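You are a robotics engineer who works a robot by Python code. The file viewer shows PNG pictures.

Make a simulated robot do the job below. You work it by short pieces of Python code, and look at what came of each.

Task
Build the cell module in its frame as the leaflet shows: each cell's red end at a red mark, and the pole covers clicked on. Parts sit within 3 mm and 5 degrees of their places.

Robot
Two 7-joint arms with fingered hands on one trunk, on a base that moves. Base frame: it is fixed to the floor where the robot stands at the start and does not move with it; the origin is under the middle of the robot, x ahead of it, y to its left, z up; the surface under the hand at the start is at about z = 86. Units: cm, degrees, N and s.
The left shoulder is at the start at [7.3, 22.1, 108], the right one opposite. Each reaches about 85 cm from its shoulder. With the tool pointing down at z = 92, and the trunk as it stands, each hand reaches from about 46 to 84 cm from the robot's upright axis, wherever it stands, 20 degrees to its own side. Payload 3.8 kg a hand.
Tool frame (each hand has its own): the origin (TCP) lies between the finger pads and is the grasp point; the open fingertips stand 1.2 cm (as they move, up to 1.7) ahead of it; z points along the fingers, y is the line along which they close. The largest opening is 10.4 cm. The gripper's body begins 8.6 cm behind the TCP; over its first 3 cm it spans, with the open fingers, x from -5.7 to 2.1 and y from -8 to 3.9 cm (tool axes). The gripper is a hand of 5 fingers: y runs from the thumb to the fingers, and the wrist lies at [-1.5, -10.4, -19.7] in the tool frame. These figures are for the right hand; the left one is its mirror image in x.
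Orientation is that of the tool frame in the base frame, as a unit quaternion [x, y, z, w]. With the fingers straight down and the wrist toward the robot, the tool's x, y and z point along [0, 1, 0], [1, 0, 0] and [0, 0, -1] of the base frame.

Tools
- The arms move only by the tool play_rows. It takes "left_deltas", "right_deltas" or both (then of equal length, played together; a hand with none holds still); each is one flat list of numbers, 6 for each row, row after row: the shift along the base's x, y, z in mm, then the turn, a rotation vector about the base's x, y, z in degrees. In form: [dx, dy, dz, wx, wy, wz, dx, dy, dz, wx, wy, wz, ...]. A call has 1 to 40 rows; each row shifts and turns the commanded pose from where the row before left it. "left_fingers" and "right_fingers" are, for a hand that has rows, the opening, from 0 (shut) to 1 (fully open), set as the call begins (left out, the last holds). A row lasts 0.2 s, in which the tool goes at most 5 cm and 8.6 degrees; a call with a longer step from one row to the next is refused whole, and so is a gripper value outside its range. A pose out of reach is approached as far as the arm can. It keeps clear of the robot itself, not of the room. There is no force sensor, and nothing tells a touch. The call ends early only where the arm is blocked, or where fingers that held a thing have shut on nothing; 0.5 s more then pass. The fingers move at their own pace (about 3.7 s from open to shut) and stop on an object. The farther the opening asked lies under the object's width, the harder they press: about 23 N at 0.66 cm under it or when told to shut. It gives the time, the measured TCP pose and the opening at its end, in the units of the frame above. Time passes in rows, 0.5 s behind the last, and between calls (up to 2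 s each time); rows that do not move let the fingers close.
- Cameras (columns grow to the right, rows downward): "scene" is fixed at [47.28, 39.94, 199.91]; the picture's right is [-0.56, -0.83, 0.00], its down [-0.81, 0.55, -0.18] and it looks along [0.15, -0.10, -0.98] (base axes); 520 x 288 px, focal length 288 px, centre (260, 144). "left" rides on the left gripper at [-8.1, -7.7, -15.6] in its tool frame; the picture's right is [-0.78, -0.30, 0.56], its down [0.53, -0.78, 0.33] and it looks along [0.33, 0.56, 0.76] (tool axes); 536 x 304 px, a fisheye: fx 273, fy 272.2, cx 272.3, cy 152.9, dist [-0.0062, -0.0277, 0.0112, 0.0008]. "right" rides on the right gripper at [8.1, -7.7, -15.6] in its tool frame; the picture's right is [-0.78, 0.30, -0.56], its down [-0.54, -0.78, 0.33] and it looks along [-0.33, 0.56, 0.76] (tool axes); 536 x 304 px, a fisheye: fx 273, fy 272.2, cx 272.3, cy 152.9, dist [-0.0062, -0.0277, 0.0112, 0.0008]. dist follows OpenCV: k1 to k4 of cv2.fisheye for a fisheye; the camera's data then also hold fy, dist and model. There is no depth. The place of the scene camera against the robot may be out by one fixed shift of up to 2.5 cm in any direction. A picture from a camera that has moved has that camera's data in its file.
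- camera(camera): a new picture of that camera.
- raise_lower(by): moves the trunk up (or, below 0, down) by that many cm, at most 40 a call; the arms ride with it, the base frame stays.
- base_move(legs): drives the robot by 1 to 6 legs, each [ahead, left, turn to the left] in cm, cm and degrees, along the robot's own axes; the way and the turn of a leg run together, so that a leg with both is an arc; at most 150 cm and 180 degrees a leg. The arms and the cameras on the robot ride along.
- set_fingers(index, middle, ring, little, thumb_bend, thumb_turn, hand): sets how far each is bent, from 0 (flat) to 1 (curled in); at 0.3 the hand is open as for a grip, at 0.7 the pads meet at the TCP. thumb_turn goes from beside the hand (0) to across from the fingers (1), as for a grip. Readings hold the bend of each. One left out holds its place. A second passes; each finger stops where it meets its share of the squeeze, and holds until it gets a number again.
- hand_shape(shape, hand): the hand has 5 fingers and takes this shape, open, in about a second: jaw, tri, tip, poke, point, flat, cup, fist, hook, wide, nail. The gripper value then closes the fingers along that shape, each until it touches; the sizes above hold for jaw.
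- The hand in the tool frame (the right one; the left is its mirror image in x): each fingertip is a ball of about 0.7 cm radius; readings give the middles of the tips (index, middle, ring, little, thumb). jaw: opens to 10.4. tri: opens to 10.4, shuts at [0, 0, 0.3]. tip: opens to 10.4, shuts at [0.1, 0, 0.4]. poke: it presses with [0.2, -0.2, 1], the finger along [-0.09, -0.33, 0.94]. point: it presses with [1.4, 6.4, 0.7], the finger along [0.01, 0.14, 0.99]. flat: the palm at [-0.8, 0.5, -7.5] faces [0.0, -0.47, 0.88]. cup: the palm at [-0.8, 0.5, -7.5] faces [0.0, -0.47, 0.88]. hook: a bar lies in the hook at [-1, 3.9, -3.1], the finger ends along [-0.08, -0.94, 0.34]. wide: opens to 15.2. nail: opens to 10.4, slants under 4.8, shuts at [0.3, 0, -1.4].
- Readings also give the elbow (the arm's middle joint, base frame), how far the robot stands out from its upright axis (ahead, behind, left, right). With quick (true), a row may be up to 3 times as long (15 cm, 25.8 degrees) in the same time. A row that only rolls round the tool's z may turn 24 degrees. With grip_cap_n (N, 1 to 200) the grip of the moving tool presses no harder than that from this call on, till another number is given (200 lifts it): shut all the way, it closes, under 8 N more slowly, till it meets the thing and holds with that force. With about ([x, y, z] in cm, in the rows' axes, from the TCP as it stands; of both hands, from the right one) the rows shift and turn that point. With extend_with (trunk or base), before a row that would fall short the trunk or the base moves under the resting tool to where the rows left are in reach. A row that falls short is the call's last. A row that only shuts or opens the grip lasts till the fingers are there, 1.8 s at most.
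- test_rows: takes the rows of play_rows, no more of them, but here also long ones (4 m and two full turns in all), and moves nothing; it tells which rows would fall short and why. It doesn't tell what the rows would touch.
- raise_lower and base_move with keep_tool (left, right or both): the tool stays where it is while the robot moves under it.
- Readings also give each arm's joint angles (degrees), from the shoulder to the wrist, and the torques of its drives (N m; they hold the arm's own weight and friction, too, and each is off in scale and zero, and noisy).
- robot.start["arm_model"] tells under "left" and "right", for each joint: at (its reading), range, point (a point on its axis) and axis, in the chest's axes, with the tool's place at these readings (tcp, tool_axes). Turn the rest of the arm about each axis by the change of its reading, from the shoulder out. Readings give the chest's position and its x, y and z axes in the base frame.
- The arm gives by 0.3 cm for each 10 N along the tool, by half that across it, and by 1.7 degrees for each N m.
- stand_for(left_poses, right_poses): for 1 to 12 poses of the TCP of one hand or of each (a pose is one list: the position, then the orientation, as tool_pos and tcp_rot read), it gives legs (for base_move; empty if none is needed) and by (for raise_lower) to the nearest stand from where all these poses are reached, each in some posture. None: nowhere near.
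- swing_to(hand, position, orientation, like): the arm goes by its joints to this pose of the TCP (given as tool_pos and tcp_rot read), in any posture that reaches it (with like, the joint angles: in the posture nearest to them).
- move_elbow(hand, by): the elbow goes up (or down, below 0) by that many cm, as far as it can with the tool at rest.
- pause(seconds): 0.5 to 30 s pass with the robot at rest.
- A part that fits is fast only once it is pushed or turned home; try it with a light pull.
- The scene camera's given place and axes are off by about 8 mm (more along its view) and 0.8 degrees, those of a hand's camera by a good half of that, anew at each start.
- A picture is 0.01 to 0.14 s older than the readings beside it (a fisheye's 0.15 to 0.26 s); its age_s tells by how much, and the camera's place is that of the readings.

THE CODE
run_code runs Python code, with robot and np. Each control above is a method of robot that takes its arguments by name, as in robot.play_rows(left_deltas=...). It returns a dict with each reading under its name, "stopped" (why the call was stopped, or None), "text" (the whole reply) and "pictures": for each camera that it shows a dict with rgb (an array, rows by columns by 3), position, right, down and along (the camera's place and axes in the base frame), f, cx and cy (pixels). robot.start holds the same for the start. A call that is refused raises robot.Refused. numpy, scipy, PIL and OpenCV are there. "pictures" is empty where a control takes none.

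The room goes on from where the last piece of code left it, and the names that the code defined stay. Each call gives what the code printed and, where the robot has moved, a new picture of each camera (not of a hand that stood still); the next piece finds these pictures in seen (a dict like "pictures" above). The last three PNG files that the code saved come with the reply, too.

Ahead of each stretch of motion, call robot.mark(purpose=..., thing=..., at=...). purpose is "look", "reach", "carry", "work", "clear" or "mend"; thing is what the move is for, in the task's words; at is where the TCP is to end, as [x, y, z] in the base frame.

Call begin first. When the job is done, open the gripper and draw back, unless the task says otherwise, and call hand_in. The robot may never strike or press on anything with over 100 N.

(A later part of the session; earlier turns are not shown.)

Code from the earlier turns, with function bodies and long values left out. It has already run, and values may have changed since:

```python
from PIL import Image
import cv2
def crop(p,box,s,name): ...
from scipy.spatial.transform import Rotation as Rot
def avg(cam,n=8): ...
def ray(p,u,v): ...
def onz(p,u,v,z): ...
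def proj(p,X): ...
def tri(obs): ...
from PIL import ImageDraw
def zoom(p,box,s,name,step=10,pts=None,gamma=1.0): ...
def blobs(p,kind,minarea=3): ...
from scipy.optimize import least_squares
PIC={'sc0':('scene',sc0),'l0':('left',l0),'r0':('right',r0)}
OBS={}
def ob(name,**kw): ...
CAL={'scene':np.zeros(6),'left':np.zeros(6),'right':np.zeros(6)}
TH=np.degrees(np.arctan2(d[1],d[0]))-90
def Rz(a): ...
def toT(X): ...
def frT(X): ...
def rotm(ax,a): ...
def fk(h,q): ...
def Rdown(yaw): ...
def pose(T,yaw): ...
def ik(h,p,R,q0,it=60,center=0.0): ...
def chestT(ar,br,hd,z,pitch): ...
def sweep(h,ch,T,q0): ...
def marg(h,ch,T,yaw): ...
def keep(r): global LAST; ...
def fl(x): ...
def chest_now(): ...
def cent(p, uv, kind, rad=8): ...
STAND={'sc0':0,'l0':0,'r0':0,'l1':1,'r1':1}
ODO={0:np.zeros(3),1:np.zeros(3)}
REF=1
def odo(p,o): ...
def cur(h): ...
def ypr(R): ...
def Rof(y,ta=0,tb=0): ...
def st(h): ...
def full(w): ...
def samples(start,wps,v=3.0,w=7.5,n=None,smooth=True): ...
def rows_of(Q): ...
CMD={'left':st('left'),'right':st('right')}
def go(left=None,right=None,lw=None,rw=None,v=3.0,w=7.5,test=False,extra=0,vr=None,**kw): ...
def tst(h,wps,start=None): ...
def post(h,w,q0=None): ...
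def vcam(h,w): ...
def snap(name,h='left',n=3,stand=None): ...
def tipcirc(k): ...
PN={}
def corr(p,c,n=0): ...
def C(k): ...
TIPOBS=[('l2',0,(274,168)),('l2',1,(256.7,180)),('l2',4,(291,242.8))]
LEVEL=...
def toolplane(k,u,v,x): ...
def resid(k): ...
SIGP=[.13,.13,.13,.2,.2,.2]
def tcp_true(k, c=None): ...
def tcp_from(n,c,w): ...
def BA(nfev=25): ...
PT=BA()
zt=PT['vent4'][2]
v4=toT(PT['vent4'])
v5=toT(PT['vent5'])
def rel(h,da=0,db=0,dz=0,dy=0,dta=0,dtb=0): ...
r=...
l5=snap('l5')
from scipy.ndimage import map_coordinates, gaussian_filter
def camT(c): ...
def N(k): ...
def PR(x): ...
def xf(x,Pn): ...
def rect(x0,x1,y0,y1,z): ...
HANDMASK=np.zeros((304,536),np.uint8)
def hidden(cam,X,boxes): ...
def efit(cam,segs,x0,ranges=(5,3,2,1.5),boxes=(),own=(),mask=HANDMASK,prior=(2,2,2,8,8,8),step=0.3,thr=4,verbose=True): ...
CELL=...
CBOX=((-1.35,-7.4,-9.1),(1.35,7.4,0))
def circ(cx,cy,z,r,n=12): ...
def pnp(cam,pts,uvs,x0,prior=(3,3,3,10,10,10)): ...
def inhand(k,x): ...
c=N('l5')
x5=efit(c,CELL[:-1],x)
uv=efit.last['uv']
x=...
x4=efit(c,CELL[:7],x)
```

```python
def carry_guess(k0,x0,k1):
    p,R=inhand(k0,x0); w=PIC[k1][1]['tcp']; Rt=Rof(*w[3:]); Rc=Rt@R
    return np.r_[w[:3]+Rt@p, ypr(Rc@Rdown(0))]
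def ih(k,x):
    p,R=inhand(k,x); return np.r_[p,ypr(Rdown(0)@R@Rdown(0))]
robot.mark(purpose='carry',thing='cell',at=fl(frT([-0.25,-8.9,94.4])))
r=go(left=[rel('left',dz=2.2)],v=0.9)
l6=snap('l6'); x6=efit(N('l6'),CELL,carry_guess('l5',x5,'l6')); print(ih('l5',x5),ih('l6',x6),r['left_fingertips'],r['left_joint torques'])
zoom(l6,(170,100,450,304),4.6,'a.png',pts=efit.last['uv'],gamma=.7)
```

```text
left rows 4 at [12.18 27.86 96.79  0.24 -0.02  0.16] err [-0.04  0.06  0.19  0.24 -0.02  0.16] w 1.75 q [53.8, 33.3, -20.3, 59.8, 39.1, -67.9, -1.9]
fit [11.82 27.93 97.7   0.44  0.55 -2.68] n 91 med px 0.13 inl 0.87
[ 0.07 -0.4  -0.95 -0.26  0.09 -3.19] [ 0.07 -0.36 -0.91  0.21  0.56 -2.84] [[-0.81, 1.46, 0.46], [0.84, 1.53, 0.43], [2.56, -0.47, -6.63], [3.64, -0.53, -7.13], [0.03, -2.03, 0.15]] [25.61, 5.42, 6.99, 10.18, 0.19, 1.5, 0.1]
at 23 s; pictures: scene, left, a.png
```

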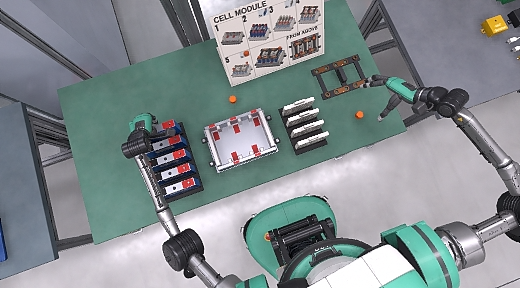

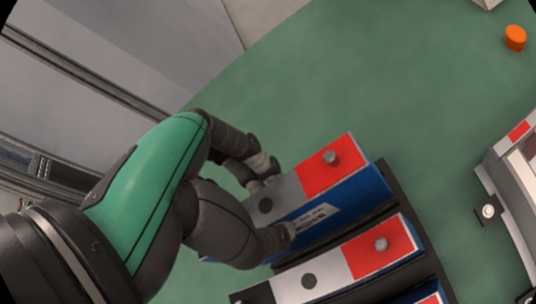

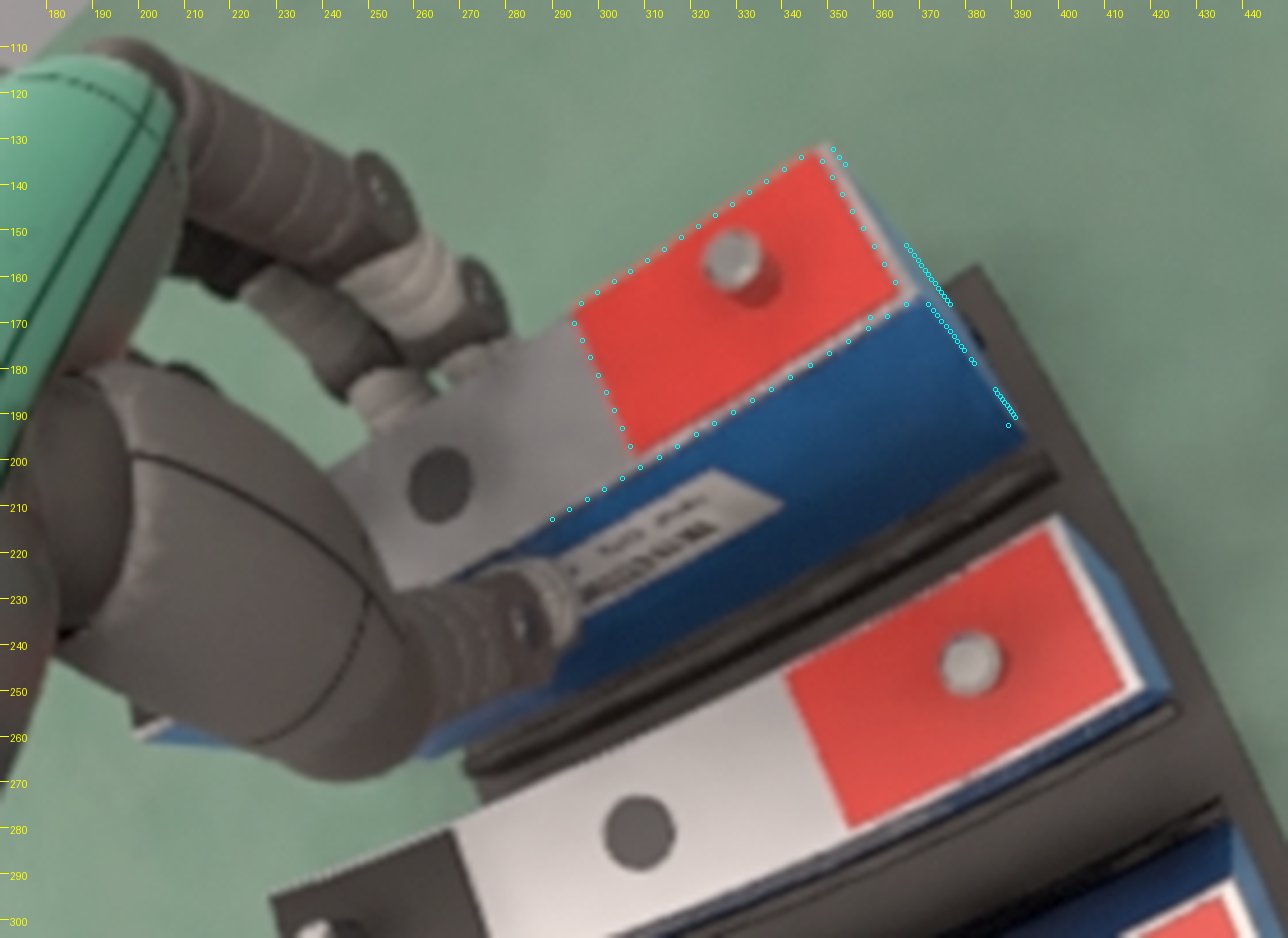

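```python
def tool_for(k,x,xgoal):
    p,R=inhand(k,x); Rt=PR(np.array(xgoal,float))@R.T; return np.r_[np.array(xgoal[:3])-Rt@p,ypr(Rt)]
x6g=x6.copy(); x6g[4]=0.2; x6g[5]=-2.0
g=tool_for('l6',x6g,[-0.22,-8.9,102.9,90.2,0,0]); print(g)
top=rel('left',dz=9.3); mid=g.copy(); mid[2]=105
m1=top+(mid-top)*0.4; m1[2]=top[2]
wp=[top,m1,mid,g]
t=go(left=wp,v=[2.2,2.5,2.5,1.3],w=6.5,test=True).split('\n')[0]; print(t)
if t.startswith('every'):
    r=go(left=wp,v=[2.2,2.5,2.5,1.3],w=6.5)
    l7=snap('l7'); r7=snap('r7','right'); x7=efit(N('l7'),CELL,carry_guess('l6',x6,'l7')); print(ih('l7',x7))
    zoom(l7,(100,0,536,304),3.2,'a.png',pts=list(efit.last['uv'])+[proj(C('l7'),v) for v in PT.values()],gamma=.8)
    zoom(r7,(0,40,180,210),7,'b.png')
```

```text
[ -0.14  -8.58 101.98  89.99  -2.16  -0.21]
every row is in reach
left rows 23 at [ -0.51  -8.59 102.03  89.85  -2.32   0.04] err [-0.36 -0.01  0.05 -0.14 -0.16  0.26] w 1.75 q [94.7, -1.9, -96.8, 55.2, 75.0, -113.9, 142.8]
fit [ -0.57  -8.88 103.11  88.43  -3.19  -0.29] n 139 med px 0.18 inl 0.94
[ 0.06 -0.33 -1.07 -1.43 -0.34  0.87]
at 28 s; pictures: scene, left, a.png, b.png
```

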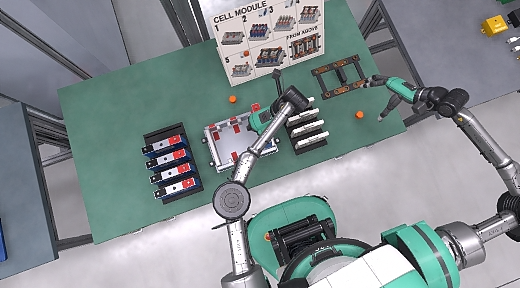

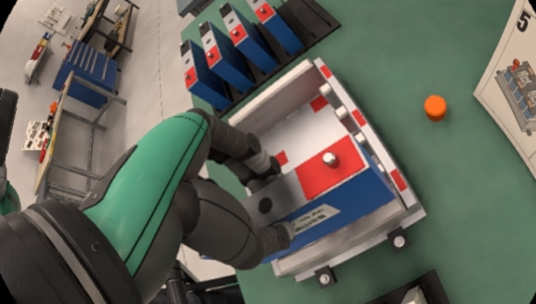

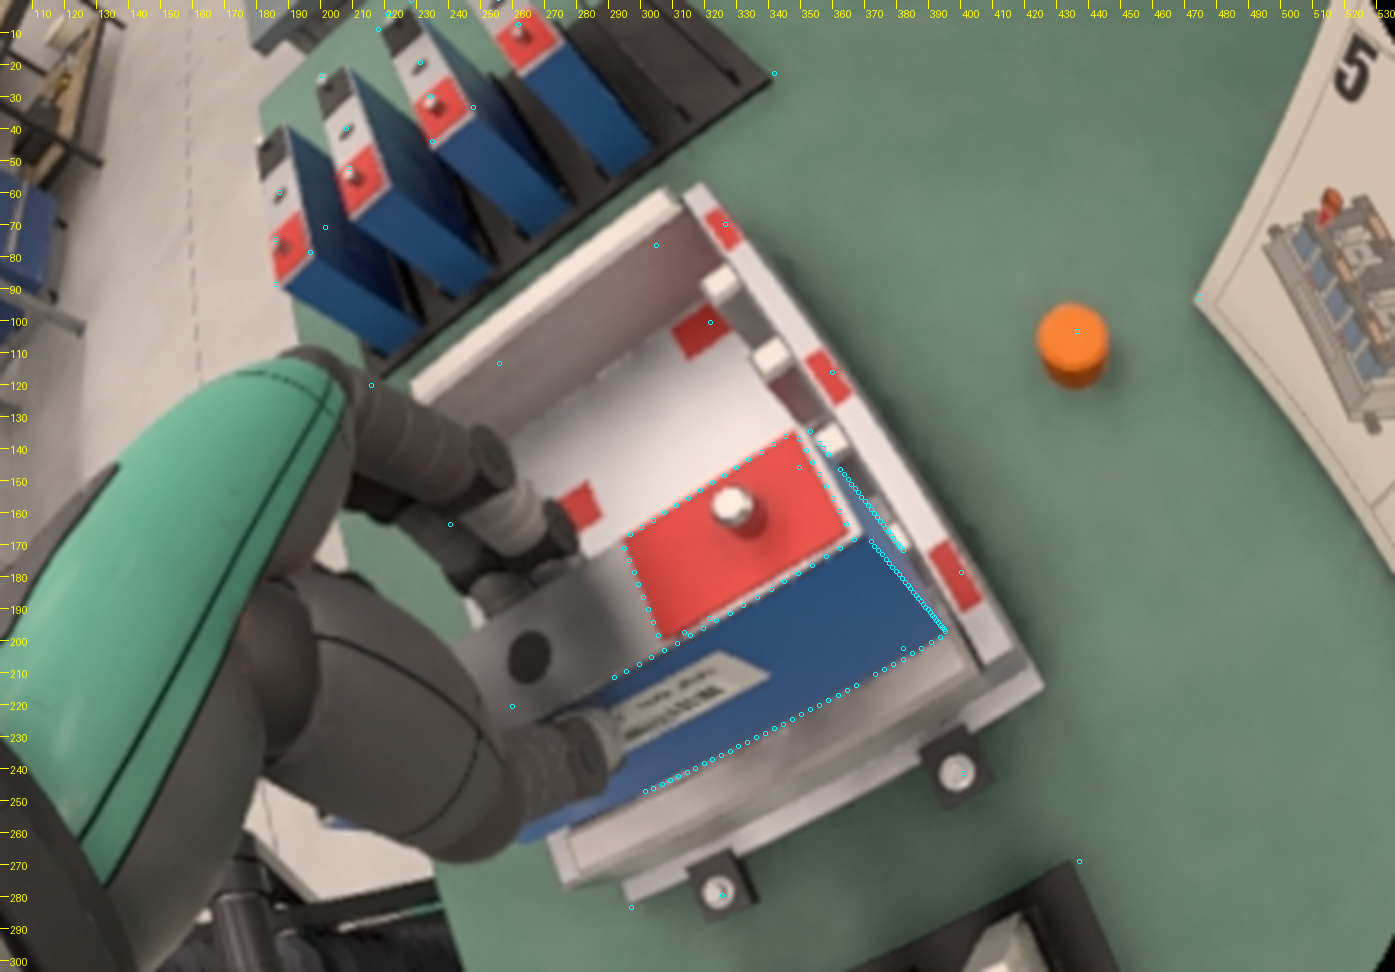

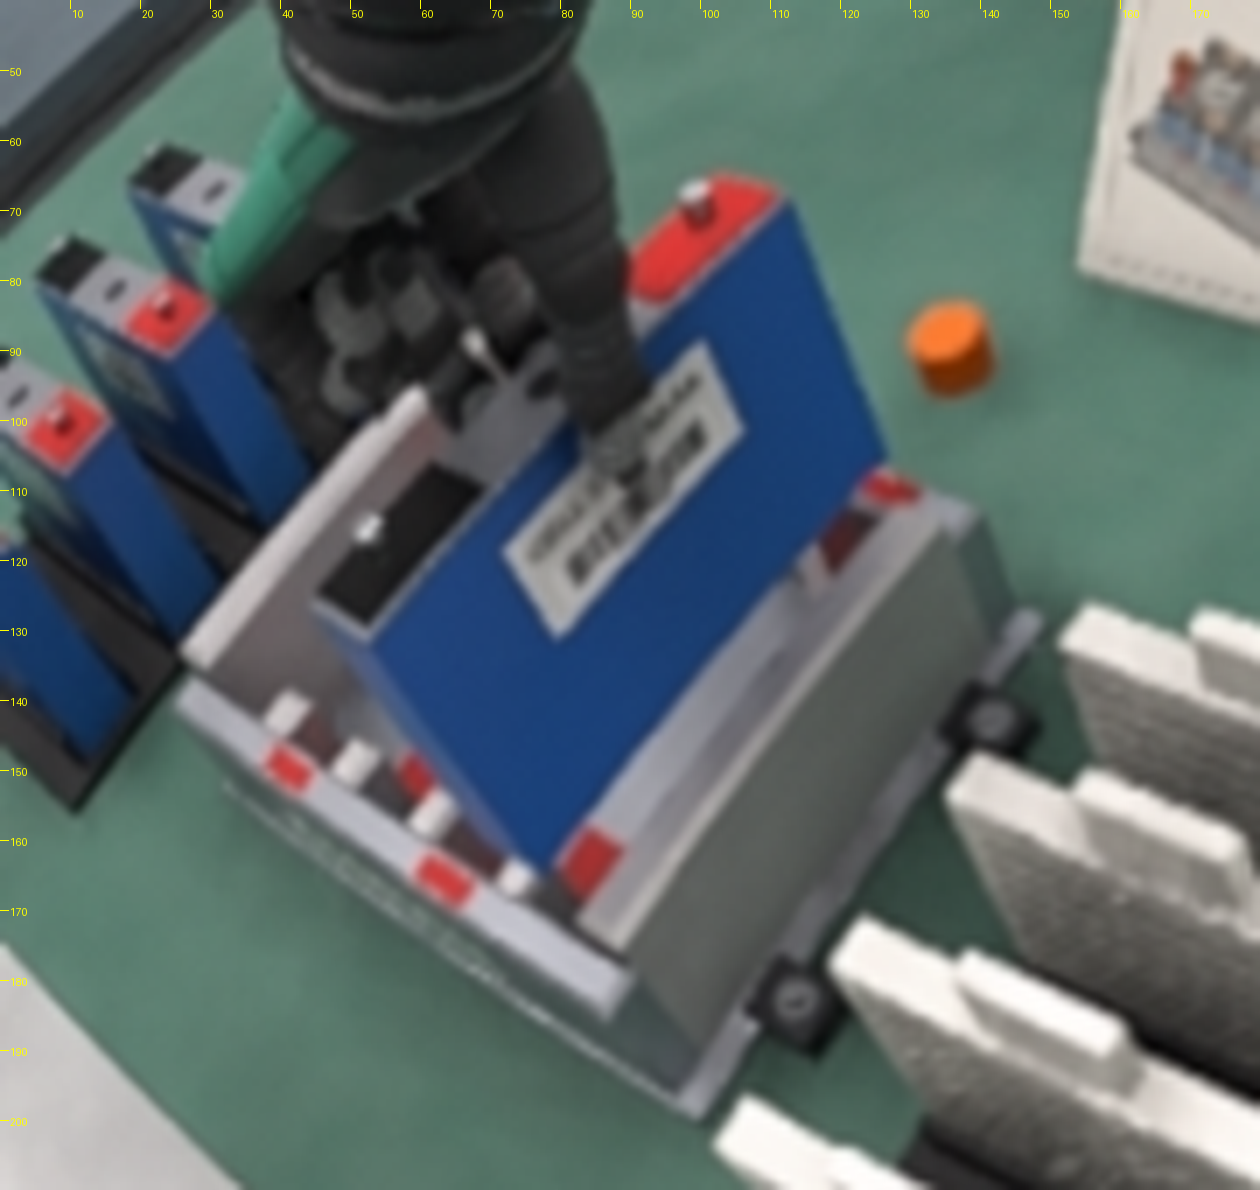

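```python
for n,uv in (('far1',(326,72)),('far3',(359,118)),('far5',(398.5,180))): ob(n,l7=cent(l7,uv,'red'))
ob('boltRF',l7=(399,241.3)); ob('boltRN',l7=(324.7,278.5)); ob('cov1',l7=(435,105)); ob('leaf',l7=(473,94)); ob('crackFR',l7=(341.5,25)); ob('vent3',l7=(231,20.7)); ob('poleR3',l7=(234,31.2)); ob('poleR4',l7=(261.3,8.5))
PT=BA()
for n,v in PT.items():
    if n[:4] in('vent','far1','far3','far5','near','bolt','floo','cov1'): print(n,toT(v))
resid('l7'); p,R=tcp_true('l7'); print(p,ypr(R),l7['tcp'])
B=np.array([toT(PT[n]) for n in ('boltRF','boltRN','boltLF','boltLN')]); d=(B[2]+B[3]-B[0]-B[1])
FX=np.r_[B.mean(0)[:2],PT['floor3'][2]-0.02,np.degrees(np.arctan2(-d[0],d[1])),0,0]; print(FX)
def frame_segs(Ai=7.55,Ao=8.85,zt=4.8,rw=0.65,ri=6.2,rz=4.8,Ei=10.1,Eo=11.7,ez=6.0):
    s=[]
    for sg in (1,-1):
        s+=rect(sg*Ai,sg*Ao,-Eo,Eo,zt)+rect(-Ai,Ai,sg*Ei,sg*Eo,ez)
        for b in (-6.45,-2.15,2.15,6.45): s+=rect(sg*ri,sg*Ai,b-rw,b+rw,rz)+[((sg*ri,b+e*rw,0),(sg*ri,b+e*rw,rz)) for e in (1,-1)]
    return s
def overlay(cam,items,box,s,name,gamma=.8):
    zoom(cam,box,s,name,gamma=gamma); im=Image.open(name); d=ImageDraw.Draw(im)
    for (x,segs),col in zip(items,[(0,255,255),(255,0,255),(0,255,0),(255,255,0)]*4):
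        for a,b in segs:
            uv=(proj(cam,xf(np.array(x,float),np.linspace(a,b,8)))-box[:2])*s; d.line([tuple(q) for q in uv],fill=col,width=1)
    im.save(name)
overlay(camT(C('l2')),[(FX,frame_segs())],(355,0,536,155),7.5,'a.png')
overlay(camT(C('l7')),[(FX,frame_segs())],(255,45,440,295),5,'b.png')
overlay(camT(C('r1')),[(FX,frame_segs())],(65,130,210,275),8.5,'c.png')
```

```text
rms px 0.18819705697257716 {'scene': array([ 0.08, -1.1 ,  0.86,  0.32,  0.02,  0.67,  0.04,  0.02,  0.01, -0.  ]), 'left': array([-0.08,  0.02, -0.3 ,  0.28,  0.38,  0.25, -0.13,  0.1 ,  0.47,  0.23]), 'right': array([-0.44,  0.16,  0.41, -0.34, -0.11,  0.02, -0.11,  0.28,  0.32, -0.16])} {0: array([-0.  , -0.03,  0.07]), 1: array([0., 0., 0.])}
far1 [ 7.95  8.3  90.94]
far3 [ 7.95 -0.3  90.95]
far5 [ 7.98 -8.89 90.96]
near2 [-8.59  3.97 90.96]
near4 [-8.56 -4.67 90.96]
floor1 [ 4.74  8.28 86.13]
floor3 [ 4.69 -0.31 86.13]
boltRF [  4.7  -14.11  86.84]
boltRN [ -5.28 -14.13  86.83]
cov1 [16.94 -2.85 87.37]
vent5 [11.84 27.74 95.25]
vent4 [ 6.24 27.73 95.25]
vent3 [ 0.66 27.73 95.26]
floor5 [ 4.77 -8.91 86.13]
boltLF [ 4.66 13.49 86.84]
boltLN [-5.35 13.48 86.84]
vent1 [-10.55  27.73  95.26]
vent2 [-4.96 27.73 95.26]
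l7 {'far1': [-0.2, -0.2], 'far3': [-0.1, -0.1], 'far5': [-0.0, -0.2], 'boltRF': [0.1, 0.1], 'boltRN': [0.0, 0.4], 'cov1': [-0.1, 0.1], 'leaf': [-0.0, 0.2], 'vent3': [0.0, -0.2], 'crackFR': [-0.0, -0.6], 'poleR3': [0.1, 0.1], 'poleR4': [0.1, 0.5]}
[ -0.41  -8.67 102.21] [89.88 -2.35 -0.04] [ -0.51  -8.59 102.03  89.85  -2.32   0.04]
[-0.32 -0.32 86.11  0.12  0.    0.  ]
at 28 s; pictures: a.png, b.png, c.png
```

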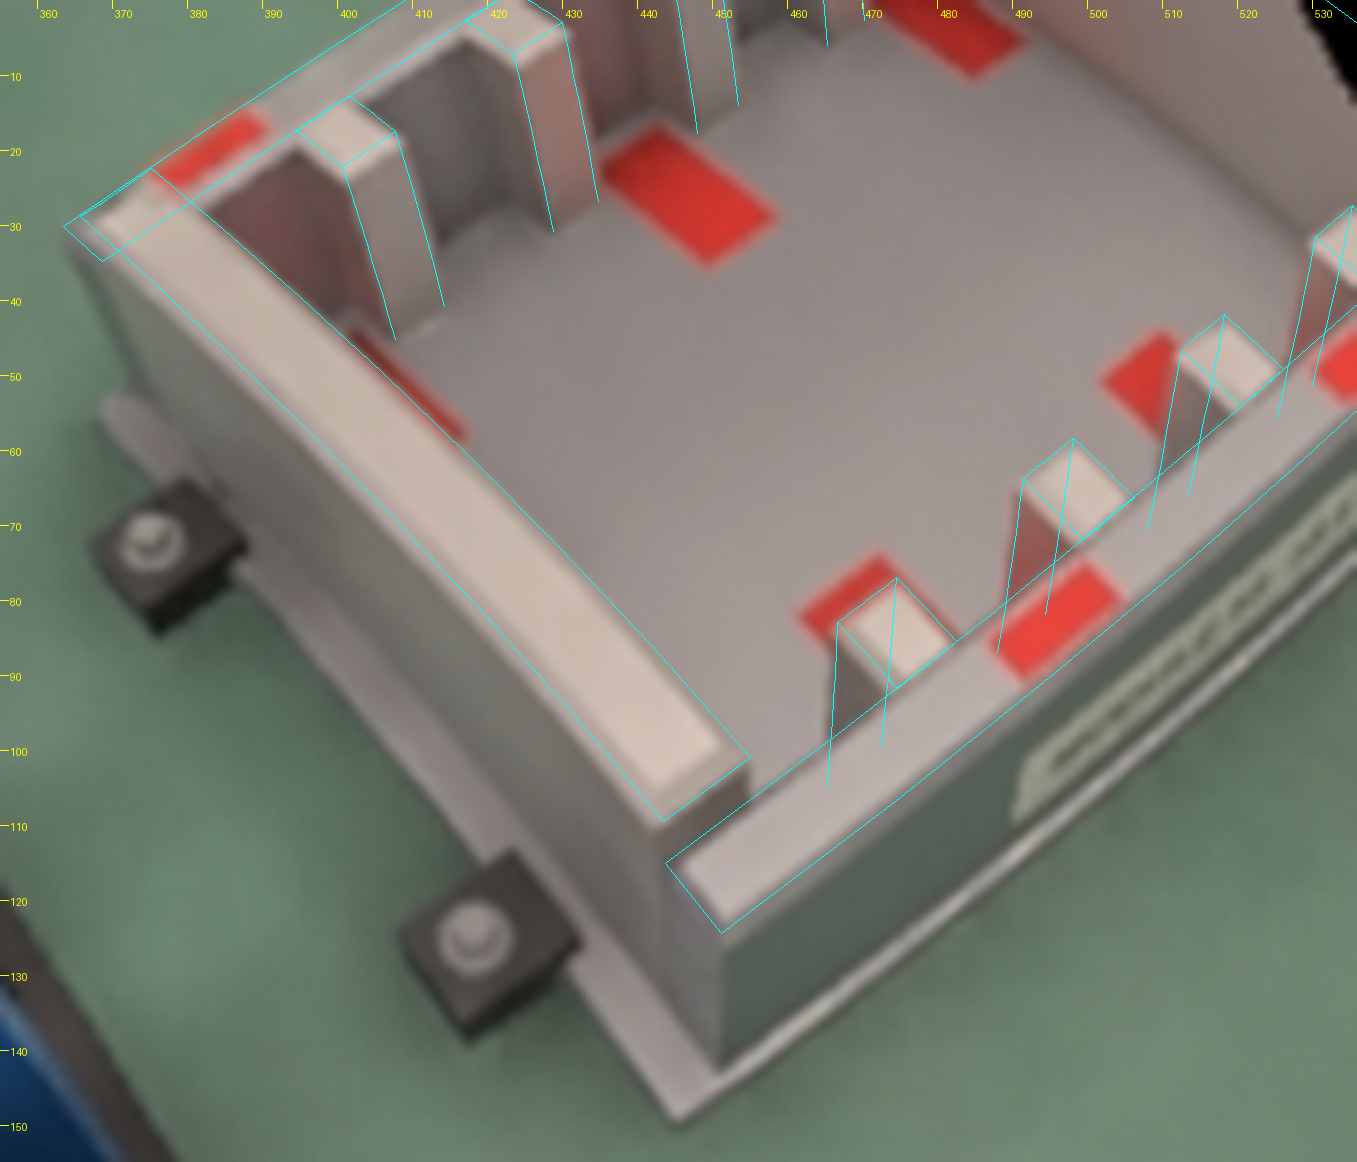

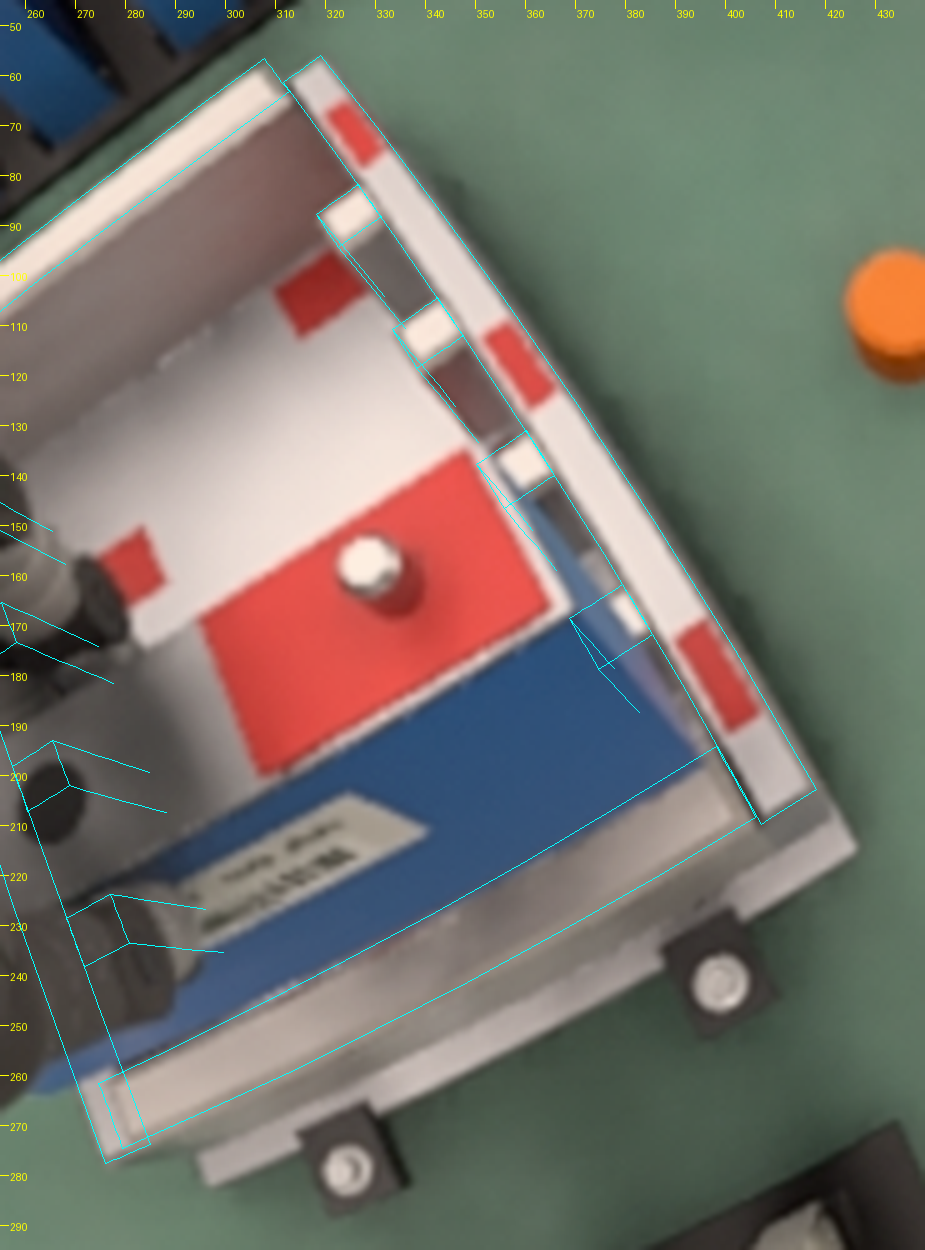

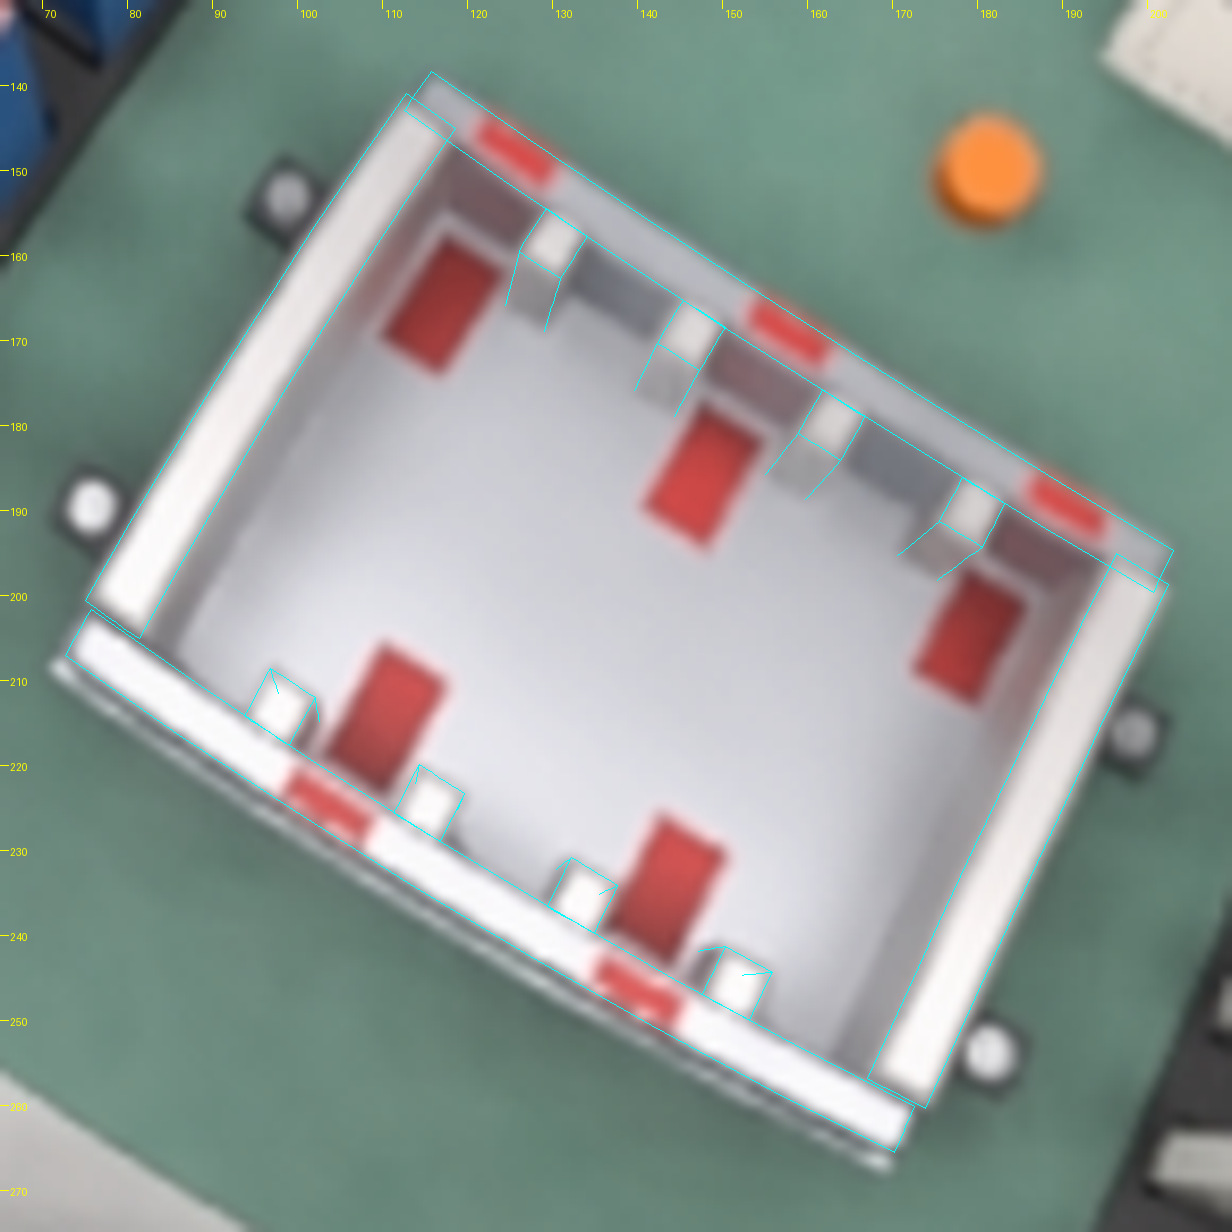

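```python
def inF(k,u,v,z): 
    return (toT(onz(C(k),u,v,FX[2]+z))-FX[:3])@PR(FX)
print('mark',[inF('l7',u,v,4.85) for u,v in [(390,172.7),(396,168.8),(406.8,187.7),(400.6,191.8)]])
print('mark',[inF('l2',u,v,4.85) for u,v in [(486.8,85.3),(491.4,90.8),(504.5,79.7),(499.8,74.7)]])
print('floor',[inF('l2',u,v,0) for u,v in [(435,22.7),(442.7,16.5),(459,28.7),(449.4,35.8)]])
print('base',[inF('l2',u,v,0) for u,v in [(445.4,149.8),(367.5,54.5)]],[inF('l7',u,v,0) for u,v in [(426.8,214.3),(296.2,282.3)]])
print('clamp',[inF('l2',u,v,.5) for u,v in [(408,125),(423.3,112.8),(432.3,124.5),(417,136.5)]],[inF('l7',u,v,.5) for u,v in [(386.8,234.2),(401.8,226.5),(410.5,243.8),(395.5,252.8)]])
def efit2(views,x0,ranges=(4,2.5,1.5,1.5),own=(),prior=(2,2,2,8,8,8),step=0.3,thr=4,verbose=True):
    # views: (cam, segs, mask, boxes)
    x=np.array(x0,float); x00=x.copy(); V=[]
    for cam,segs,mask,boxes in views:
        Pn=[];D=[]
        for a,b in segs:
            a=np.array(a,float);b=np.array(b,float);L=np.linalg.norm(b-a); m=min(0.22,L*0.35)
            for s in np.linspace(m,L-m,max(1,int(L/step))): Pn.append(a+(b-a)*s/L);D.append((b-a)/L)
        V.append((cam,gaussian_filter(cam['flt'],(0.5,0.5,0)),np.array(Pn),np.array(D),mask,boxes))
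    for rg in ranges:
        T=[]
        for cam,img,Pn,D,mask,boxes in V:
            H,W=img.shape[:2]
            X=xf(x,Pn); uv=proj(cam,X); t=proj(cam,xf(x,Pn+0.05*D))-uv; ln=np.linalg.norm(t,axis=1); t/=ln[:,None]; n=np.c_[-t[:,1],t[:,0]]
            ok=(uv[:,0]>3)&(uv[:,0]<W-4)&(uv[:,1]>3)&(uv[:,1]<H-4)
            if mask is not None: ok[ok]&=mask[uv[ok,1].astype(int),uv[ok,0].astype(int)]==0
            ok&=~hidden(cam,X,list(boxes)+[(x,lo,hi) for lo,hi in own])
            ss=np.arange(-rg-.5,rg+.51,0.1); G=uv[:,None]+ss[None,:,None]*n[:,None]
            prof=np.stack([map_coordinates(img[...,c],[G[...,1]-.5,G[...,0]-.5],order=3,mode='nearest') for c in range(3)],-1)
            g=np.linalg.norm(prof[:,10:]-prof[:,:-10],axis=2); s2=ss[5:-5]
            j=g.argmax(1); ok&=(g.max(1)>thr)&(j>0)&(j<len(s2)-1)
            T.append((cam,Pn[ok],(uv+s2[j][:,None]*n)[ok],n[ok],np.sqrt(np.clip(ln[ok]/0.05*step/3,0,1))))
        def f(y): return np.concatenate([((proj(cam,xf(y,Pn))-tg)*n).sum(1)/0.4 for cam,Pn,tg,n,w in T])
        ww=np.concatenate([t[4] for t in T])
        def f2(y):
            r=f(y); return np.r_[ww*np.sign(r)*np.sqrt(np.log1p(r*r)),(y-x00)/np.array(prior)]
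        x=least_squares(f2,x).x
    r=f(x)*.4
    if verbose: print('fit',x,'n',[len(t[1]) for t in T],'med px',round(float(np.median(abs(r))),2),'inl',round(float(np.mean(abs(r)<.6)),2))
    efit2.uv=[proj(t[0],xf(x,t[1])) for t in T]
    return x
def boxsegs(lo,hi):
    s=rect(lo[0],hi[0],lo[1],hi[1],lo[2])+rect(lo[0],hi[0],lo[1],hi[1],hi[2])
    return s+[((a,b,lo[2]),(a,b,hi[2])) for a in (lo[0],hi[0]) for b in (lo[1],hi[1])]
def handbox(k):
    p,R=tcp_true(k); x=np.r_[p,ypr(R)]
    return [(x,(-4.2,-1.6,-1.3),(4.5,2,3)),(x,(-6.8,-2.4,2.5),(5.5,5.8,13)),(x,(-14,-3.5,10),(0,6,24))]
def match(p0,p1,uv,h=7,s=5):
    u,v=int(uv[0]),int(uv[1]); A=p0['flt'][v-h:v+h+1,u-h:u+h+1].astype(np.float32); B_=p1['flt'][v-h-s:v+h+s+1,u-h-s:u+h+s+1].astype(np.float32)
    M=cv2.matchTemplate(B_,A,cv2.TM_CCOEFF_NORMED); j,i=np.unravel_index(M.argmax(),M.shape)
    if M.max()<0.9 or i in(0,2*s) or j in(0,2*s): return None
    di=(M[j,i-1]-M[j,i+1])/(2*(M[j,i-1]-2*M[j,i]+M[j,i+1])); dj=(M[j-1,i]-M[j+1,i])/(2*(M[j-1,i]-2*M[j,i]+M[j+1,i]))
    return np.array(uv)+[i-s+di,j-s+dj]
def regR(k,names=('boltRF','boltRN','near2','near4','cov1','leaf','hN1','hN2','rackNL'),ref='r2'):
    X=[];U=[]
    for n in names:
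        m=match(PIC[ref][1],PIC[k][1],proj(C(ref),PT[n]))
        if m is not None: X.append(PT[n]);U.append(m)
    c0=C(ref); z=np.zeros(10)
    s=least_squares(lambda e:np.r_[np.ravel(proj(corr(c0,z,e),np.array(X))-U)/.2,e/.15],np.zeros(6),loss='soft_l1')
    c=corr(c0,z,s.x); c['rgb']=PIC[k][1]['rgb']; c['flt']=PIC[k][1]['flt']; print('regR',len(X),s.x); return camT(c)
cR=regR('r7'); cL=camT(C('l7'))
CB=boxsegs(*CBOX)
CELL2=CELL+[((-1.35,-7.4,0),(1.35,-7.4,0))]
xa=efit2([(cL,CELL,HANDMASK,[])],x7+[.1,-.08,.18,0,0,0],own=[CBOX])
xb=efit2([(cR,CB,None,handbox('l7'))],xa,own=[CBOX])
xc=efit2([(cL,CELL,HANDMASK,[]),(cR,CB,None,handbox('l7'))],xa,own=[CBOX])
for x in (xa,xb,xc): print('bottom',xf(x,[(0,0,-9.1)]))
overlay(cR,[(xc,CB),(FX,frame_segs())],(20,55,155,205),8,'a.png')
overlay(cL,[(xc,CB)],(190,120,430,290),5.5,'b.png')
```

```text
mark [array([ 7.91, -7.45,  4.85]), array([ 8.65, -7.45,  4.85]), array([ 8.61, -9.76,  4.85]), array([ 7.86, -9.77,  4.85])]
mark [array([-7.85,  5.39,  4.85]), array([-8.65,  5.43,  4.85]), array([-8.63,  3.08,  4.85]), array([-7.84,  3.08,  4.85])]
floor [array([6.81, 0.85, 0.  ]), array([ 6.97, -1.06,  0.  ]), array([ 3.45, -1.14,  0.  ]), array([3.4 , 1.07, 0.  ])]
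base [array([-9.22, 12.74,  0.  ]), array([ 9.09, 12.71,  0.  ])] [array([  9.2 , -12.71,   0.  ]), array([ -9.19, -12.68,   0.  ])]
clamp [array([-4.14, 14.81,  0.5 ]), array([-3.98, 12.31,  0.5 ]), array([-5.9 , 12.32,  0.5 ]), array([-6.03, 14.74,  0.5 ])] [array([  4.07, -12.33,   0.5 ]), array([  6.01, -12.43,   0.5 ]), array([  6.  , -14.71,   0.5 ]), array([  4.03, -14.76,   0.5 ])]
regR 9 [ 0.01  0.01  0.11  0.    0.05 -0.02]
fit [ -0.44  -8.98 103.35  88.35  -3.35  -0.4 ] n [142] med px 0.19 inl 0.94
fit [ -0.32  -8.91 103.08  88.32  -3.07   0.37] n [172] med px 0.18 inl 0.86
fit [ -0.45  -8.97 103.27  88.5   -3.43  -0.5 ] n [142, 153] med px 0.2 inl 0.93
bottom [[-0.38 -9.51 94.27]]
bottom [[-0.38 -9.4  94.  ]]
bottom [[-0.37 -9.52 94.19]]
at 28 s; pictures: a.png, b.png
```

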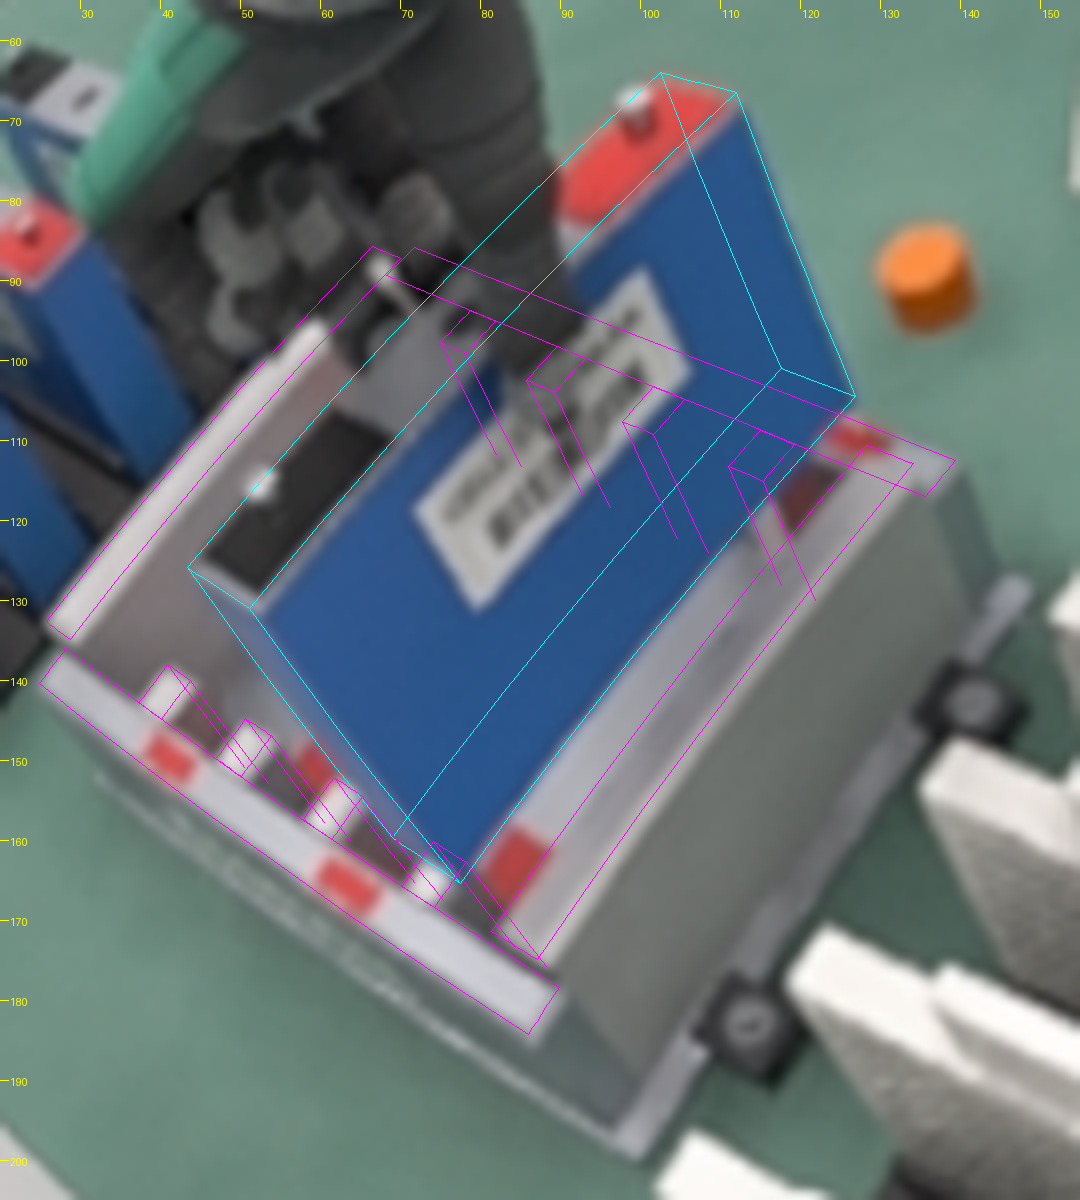

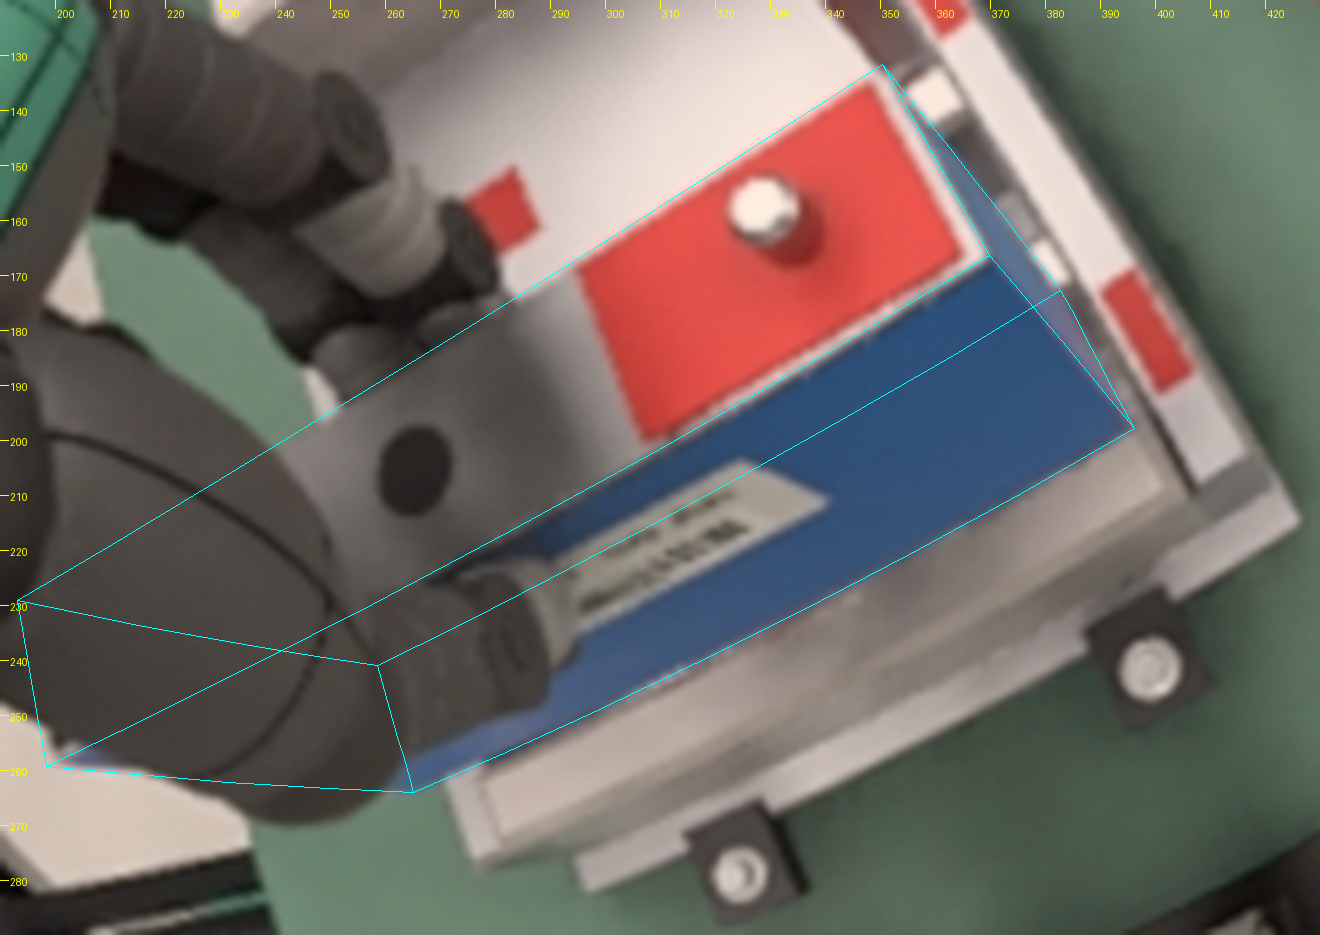

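```python
FSEG=[]
for sg,bs in ((1,(-8.6,0,8.6)),(-1,(-4.3,4.3))):
    for b in bs: FSEG+=rect(sg*7.87,sg*8.63,b-1.17,b+1.17,4.85)
FSEG+=rect(-9.2,9.2,-12.7,12.7,0)[0::2]+[rect(-9.2,9.2,-12.7,12.7,0)[3]]
FBOX=[(FX,(-8.85,-11.7,0),(-7.55,11.7,4.7)),(FX,(7.55,-11.7,0),(8.85,11.7,4.7)),(FX,(-7.55,10.1,0),(7.55,11.7,6)),(FX,(-7.55,-11.7,0),(7.55,-10.1,6))]
FBOX+=[(FX,(min(s*6.2,s*7.55),b-.65,0),(max(s*6.2,s*7.55),b+.65,4.8)) for s in (1,-1) for b in (-6.45,-2.15,2.15,6.45)]
CLB=[(FX,(a-1.1,min(s*12.2,s*14.8),-.5),(a+1.1,max(s*12.2,s*14.8),.5)) for a in (5,-5) for s in (1,-1)]
for a in (5,-5):
    for s_ in (1,-1): FSEG+=circ(a,13.8*s_,0.7,0.55,10)
cv_=(toT(PT['cov1'])-FX[:3])@PR(FX); COVSEG=circ(cv_[0],cv_[1],cv_[2],1.3,12)
def move_cam(cam,x,x_true):
    M=PR(x_true)@PR(x).T; q=dict(cam); q['position']=M@(cam['position']-x[:3])+x_true[:3]
    for k in ('right','down','along'): q[k]=M@cam[k]
    return q
PLACED=[]
def regL(k,boxes=(),segs=None,cam=None,ranges=(4,2.5,1.5,1.5)):
    n=N(k) if cam is None else cam
    x=efit2([(n,FSEG+COVSEG if segs is None else segs,HANDMASK,list(boxes)+FBOX+CLB+PLACED)],FX,prior=(.3,.3,.3,.2,.2,.2),ranges=ranges)
    regL.uv=efit2.uv[0]
    return move_cam(n,x,FX),x
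def delta_cmd(k,cam,x,g,h='left'):
    # command that takes the held thing from x to g
    n=N(k); w=PIC[k][1]['tcp']; M=np.stack([cam[a] for a in ('right','down','along')],1)@np.stack([n[a] for a in ('right','down','along')],0)
    p=cam['position']+M@(w[:3]-n['position']); g=np.array(g,float)
    D=PR(g)@PR(x).T; p2=D@(p-x[:3])+g[:3]
    return np.r_[CMD[h][:3]+p2-p,ypr(D@Rof(*CMD[h][3:]))]
def slot(i,dz=0):
    return np.r_[xf(FX,[(0,(3-i)*4.3,9.1+dz)])[0],FX[3]+(90 if i%2 else -90),0,0]
CNT=[10]; HELD={}
def measure_cell(goal,right=True):
    CNT[0]+=1; k='l%d'%CNT[0]; snap(k)
    x=efit2([(N(k),CELL,HANDMASK,FBOX+PLACED)],carry_guess(HELD['k'],HELD['x'],k),own=[CBOX],ranges=(6,4,2.5,1.5,1.5),verbose=False)
    HELD.update(k=k,x=x); print('in hand',ih(k,x))
    cam,fx=regL(k,[(x,(-1.5,-7.55,-9.25),(1.5,7.55,.1))]); M=PR(FX)@PR(fx).T
    x=np.r_[M@(x[:3]-fx[:3])+FX[:3],ypr(M@PR(x)@Rdown(0))]
    print('left only: off',x-goal,'bottom',xf(x,[(0,0,-9.1)])[0]-xf(goal,[(0,0,-9.1)])[0])
    if right:
        kr='r%d'%CNT[0]; snap(kr,'right'); cr=regR(kr); hb=handbox(k)
        x=efit2([(cam,CELL,HANDMASK,FBOX+PLACED),(cr,CB,None,hb+FBOX+PLACED)],x,own=[CBOX],ranges=(2,1.5,1.5))
        print('both: off',x-goal,'bottom',xf(x,[(0,0,-9.1)])[0]-xf(goal,[(0,0,-9.1)])[0])
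        overlay(cr,[(x,CB)],(0,40,160,205),6,'b.png')
    overlay(cam,[(x,CB),(FX,FSEG+COVSEG)],(180,20,520,304),4,'a.png')
    return k,cam,x
HELD.update(k='l7',x=x7)
xm=np.array([-0.41,-8.95,103.22,88.42,-3.3,-0.25])
g=delta_cmd('l7',cL,xm,slot(5,6.6)); print(g)
r=go(left=[g],v=0.8,w=1.6)
k,cam,x=measure_cell(slot(5))
```

```text
[ -0.05  -8.49 100.58  91.69   1.14   0.07]
left rows 4 at [ -0.37  -8.56 100.65  91.59   1.12   0.28] err [-0.32 -0.07  0.07 -0.1  -0.02  0.21] w 1.77 q [93.1, -5.8, -98.7, 49.4, 73.5, -114.8, 142.3]
in hand [ 0.01 -0.4  -1.21 -1.67 -0.36  0.78]
fit [-0.22 -0.28 86.33  0.16 -0.01 -0.39] n [135] med px 0.12 inl 0.75
left only: off [-0.06 -0.1   6.43 -0.25  0.35  0.28] bottom [-0.11 -0.04  6.43]
regR 9 [ 0.03  0.04  0.1   0.02  0.05 -0.02]
fit [ -0.35  -9.07 101.74  89.86   0.49   0.3 ] n [140, 136] med px 0.11 inl 0.87
both: off [-0.05 -0.15  6.53 -0.25  0.49  0.3 ] bottom [-0.1  -0.07  6.53]
at 29 s; pictures: scene, left, b.png, a.png
```

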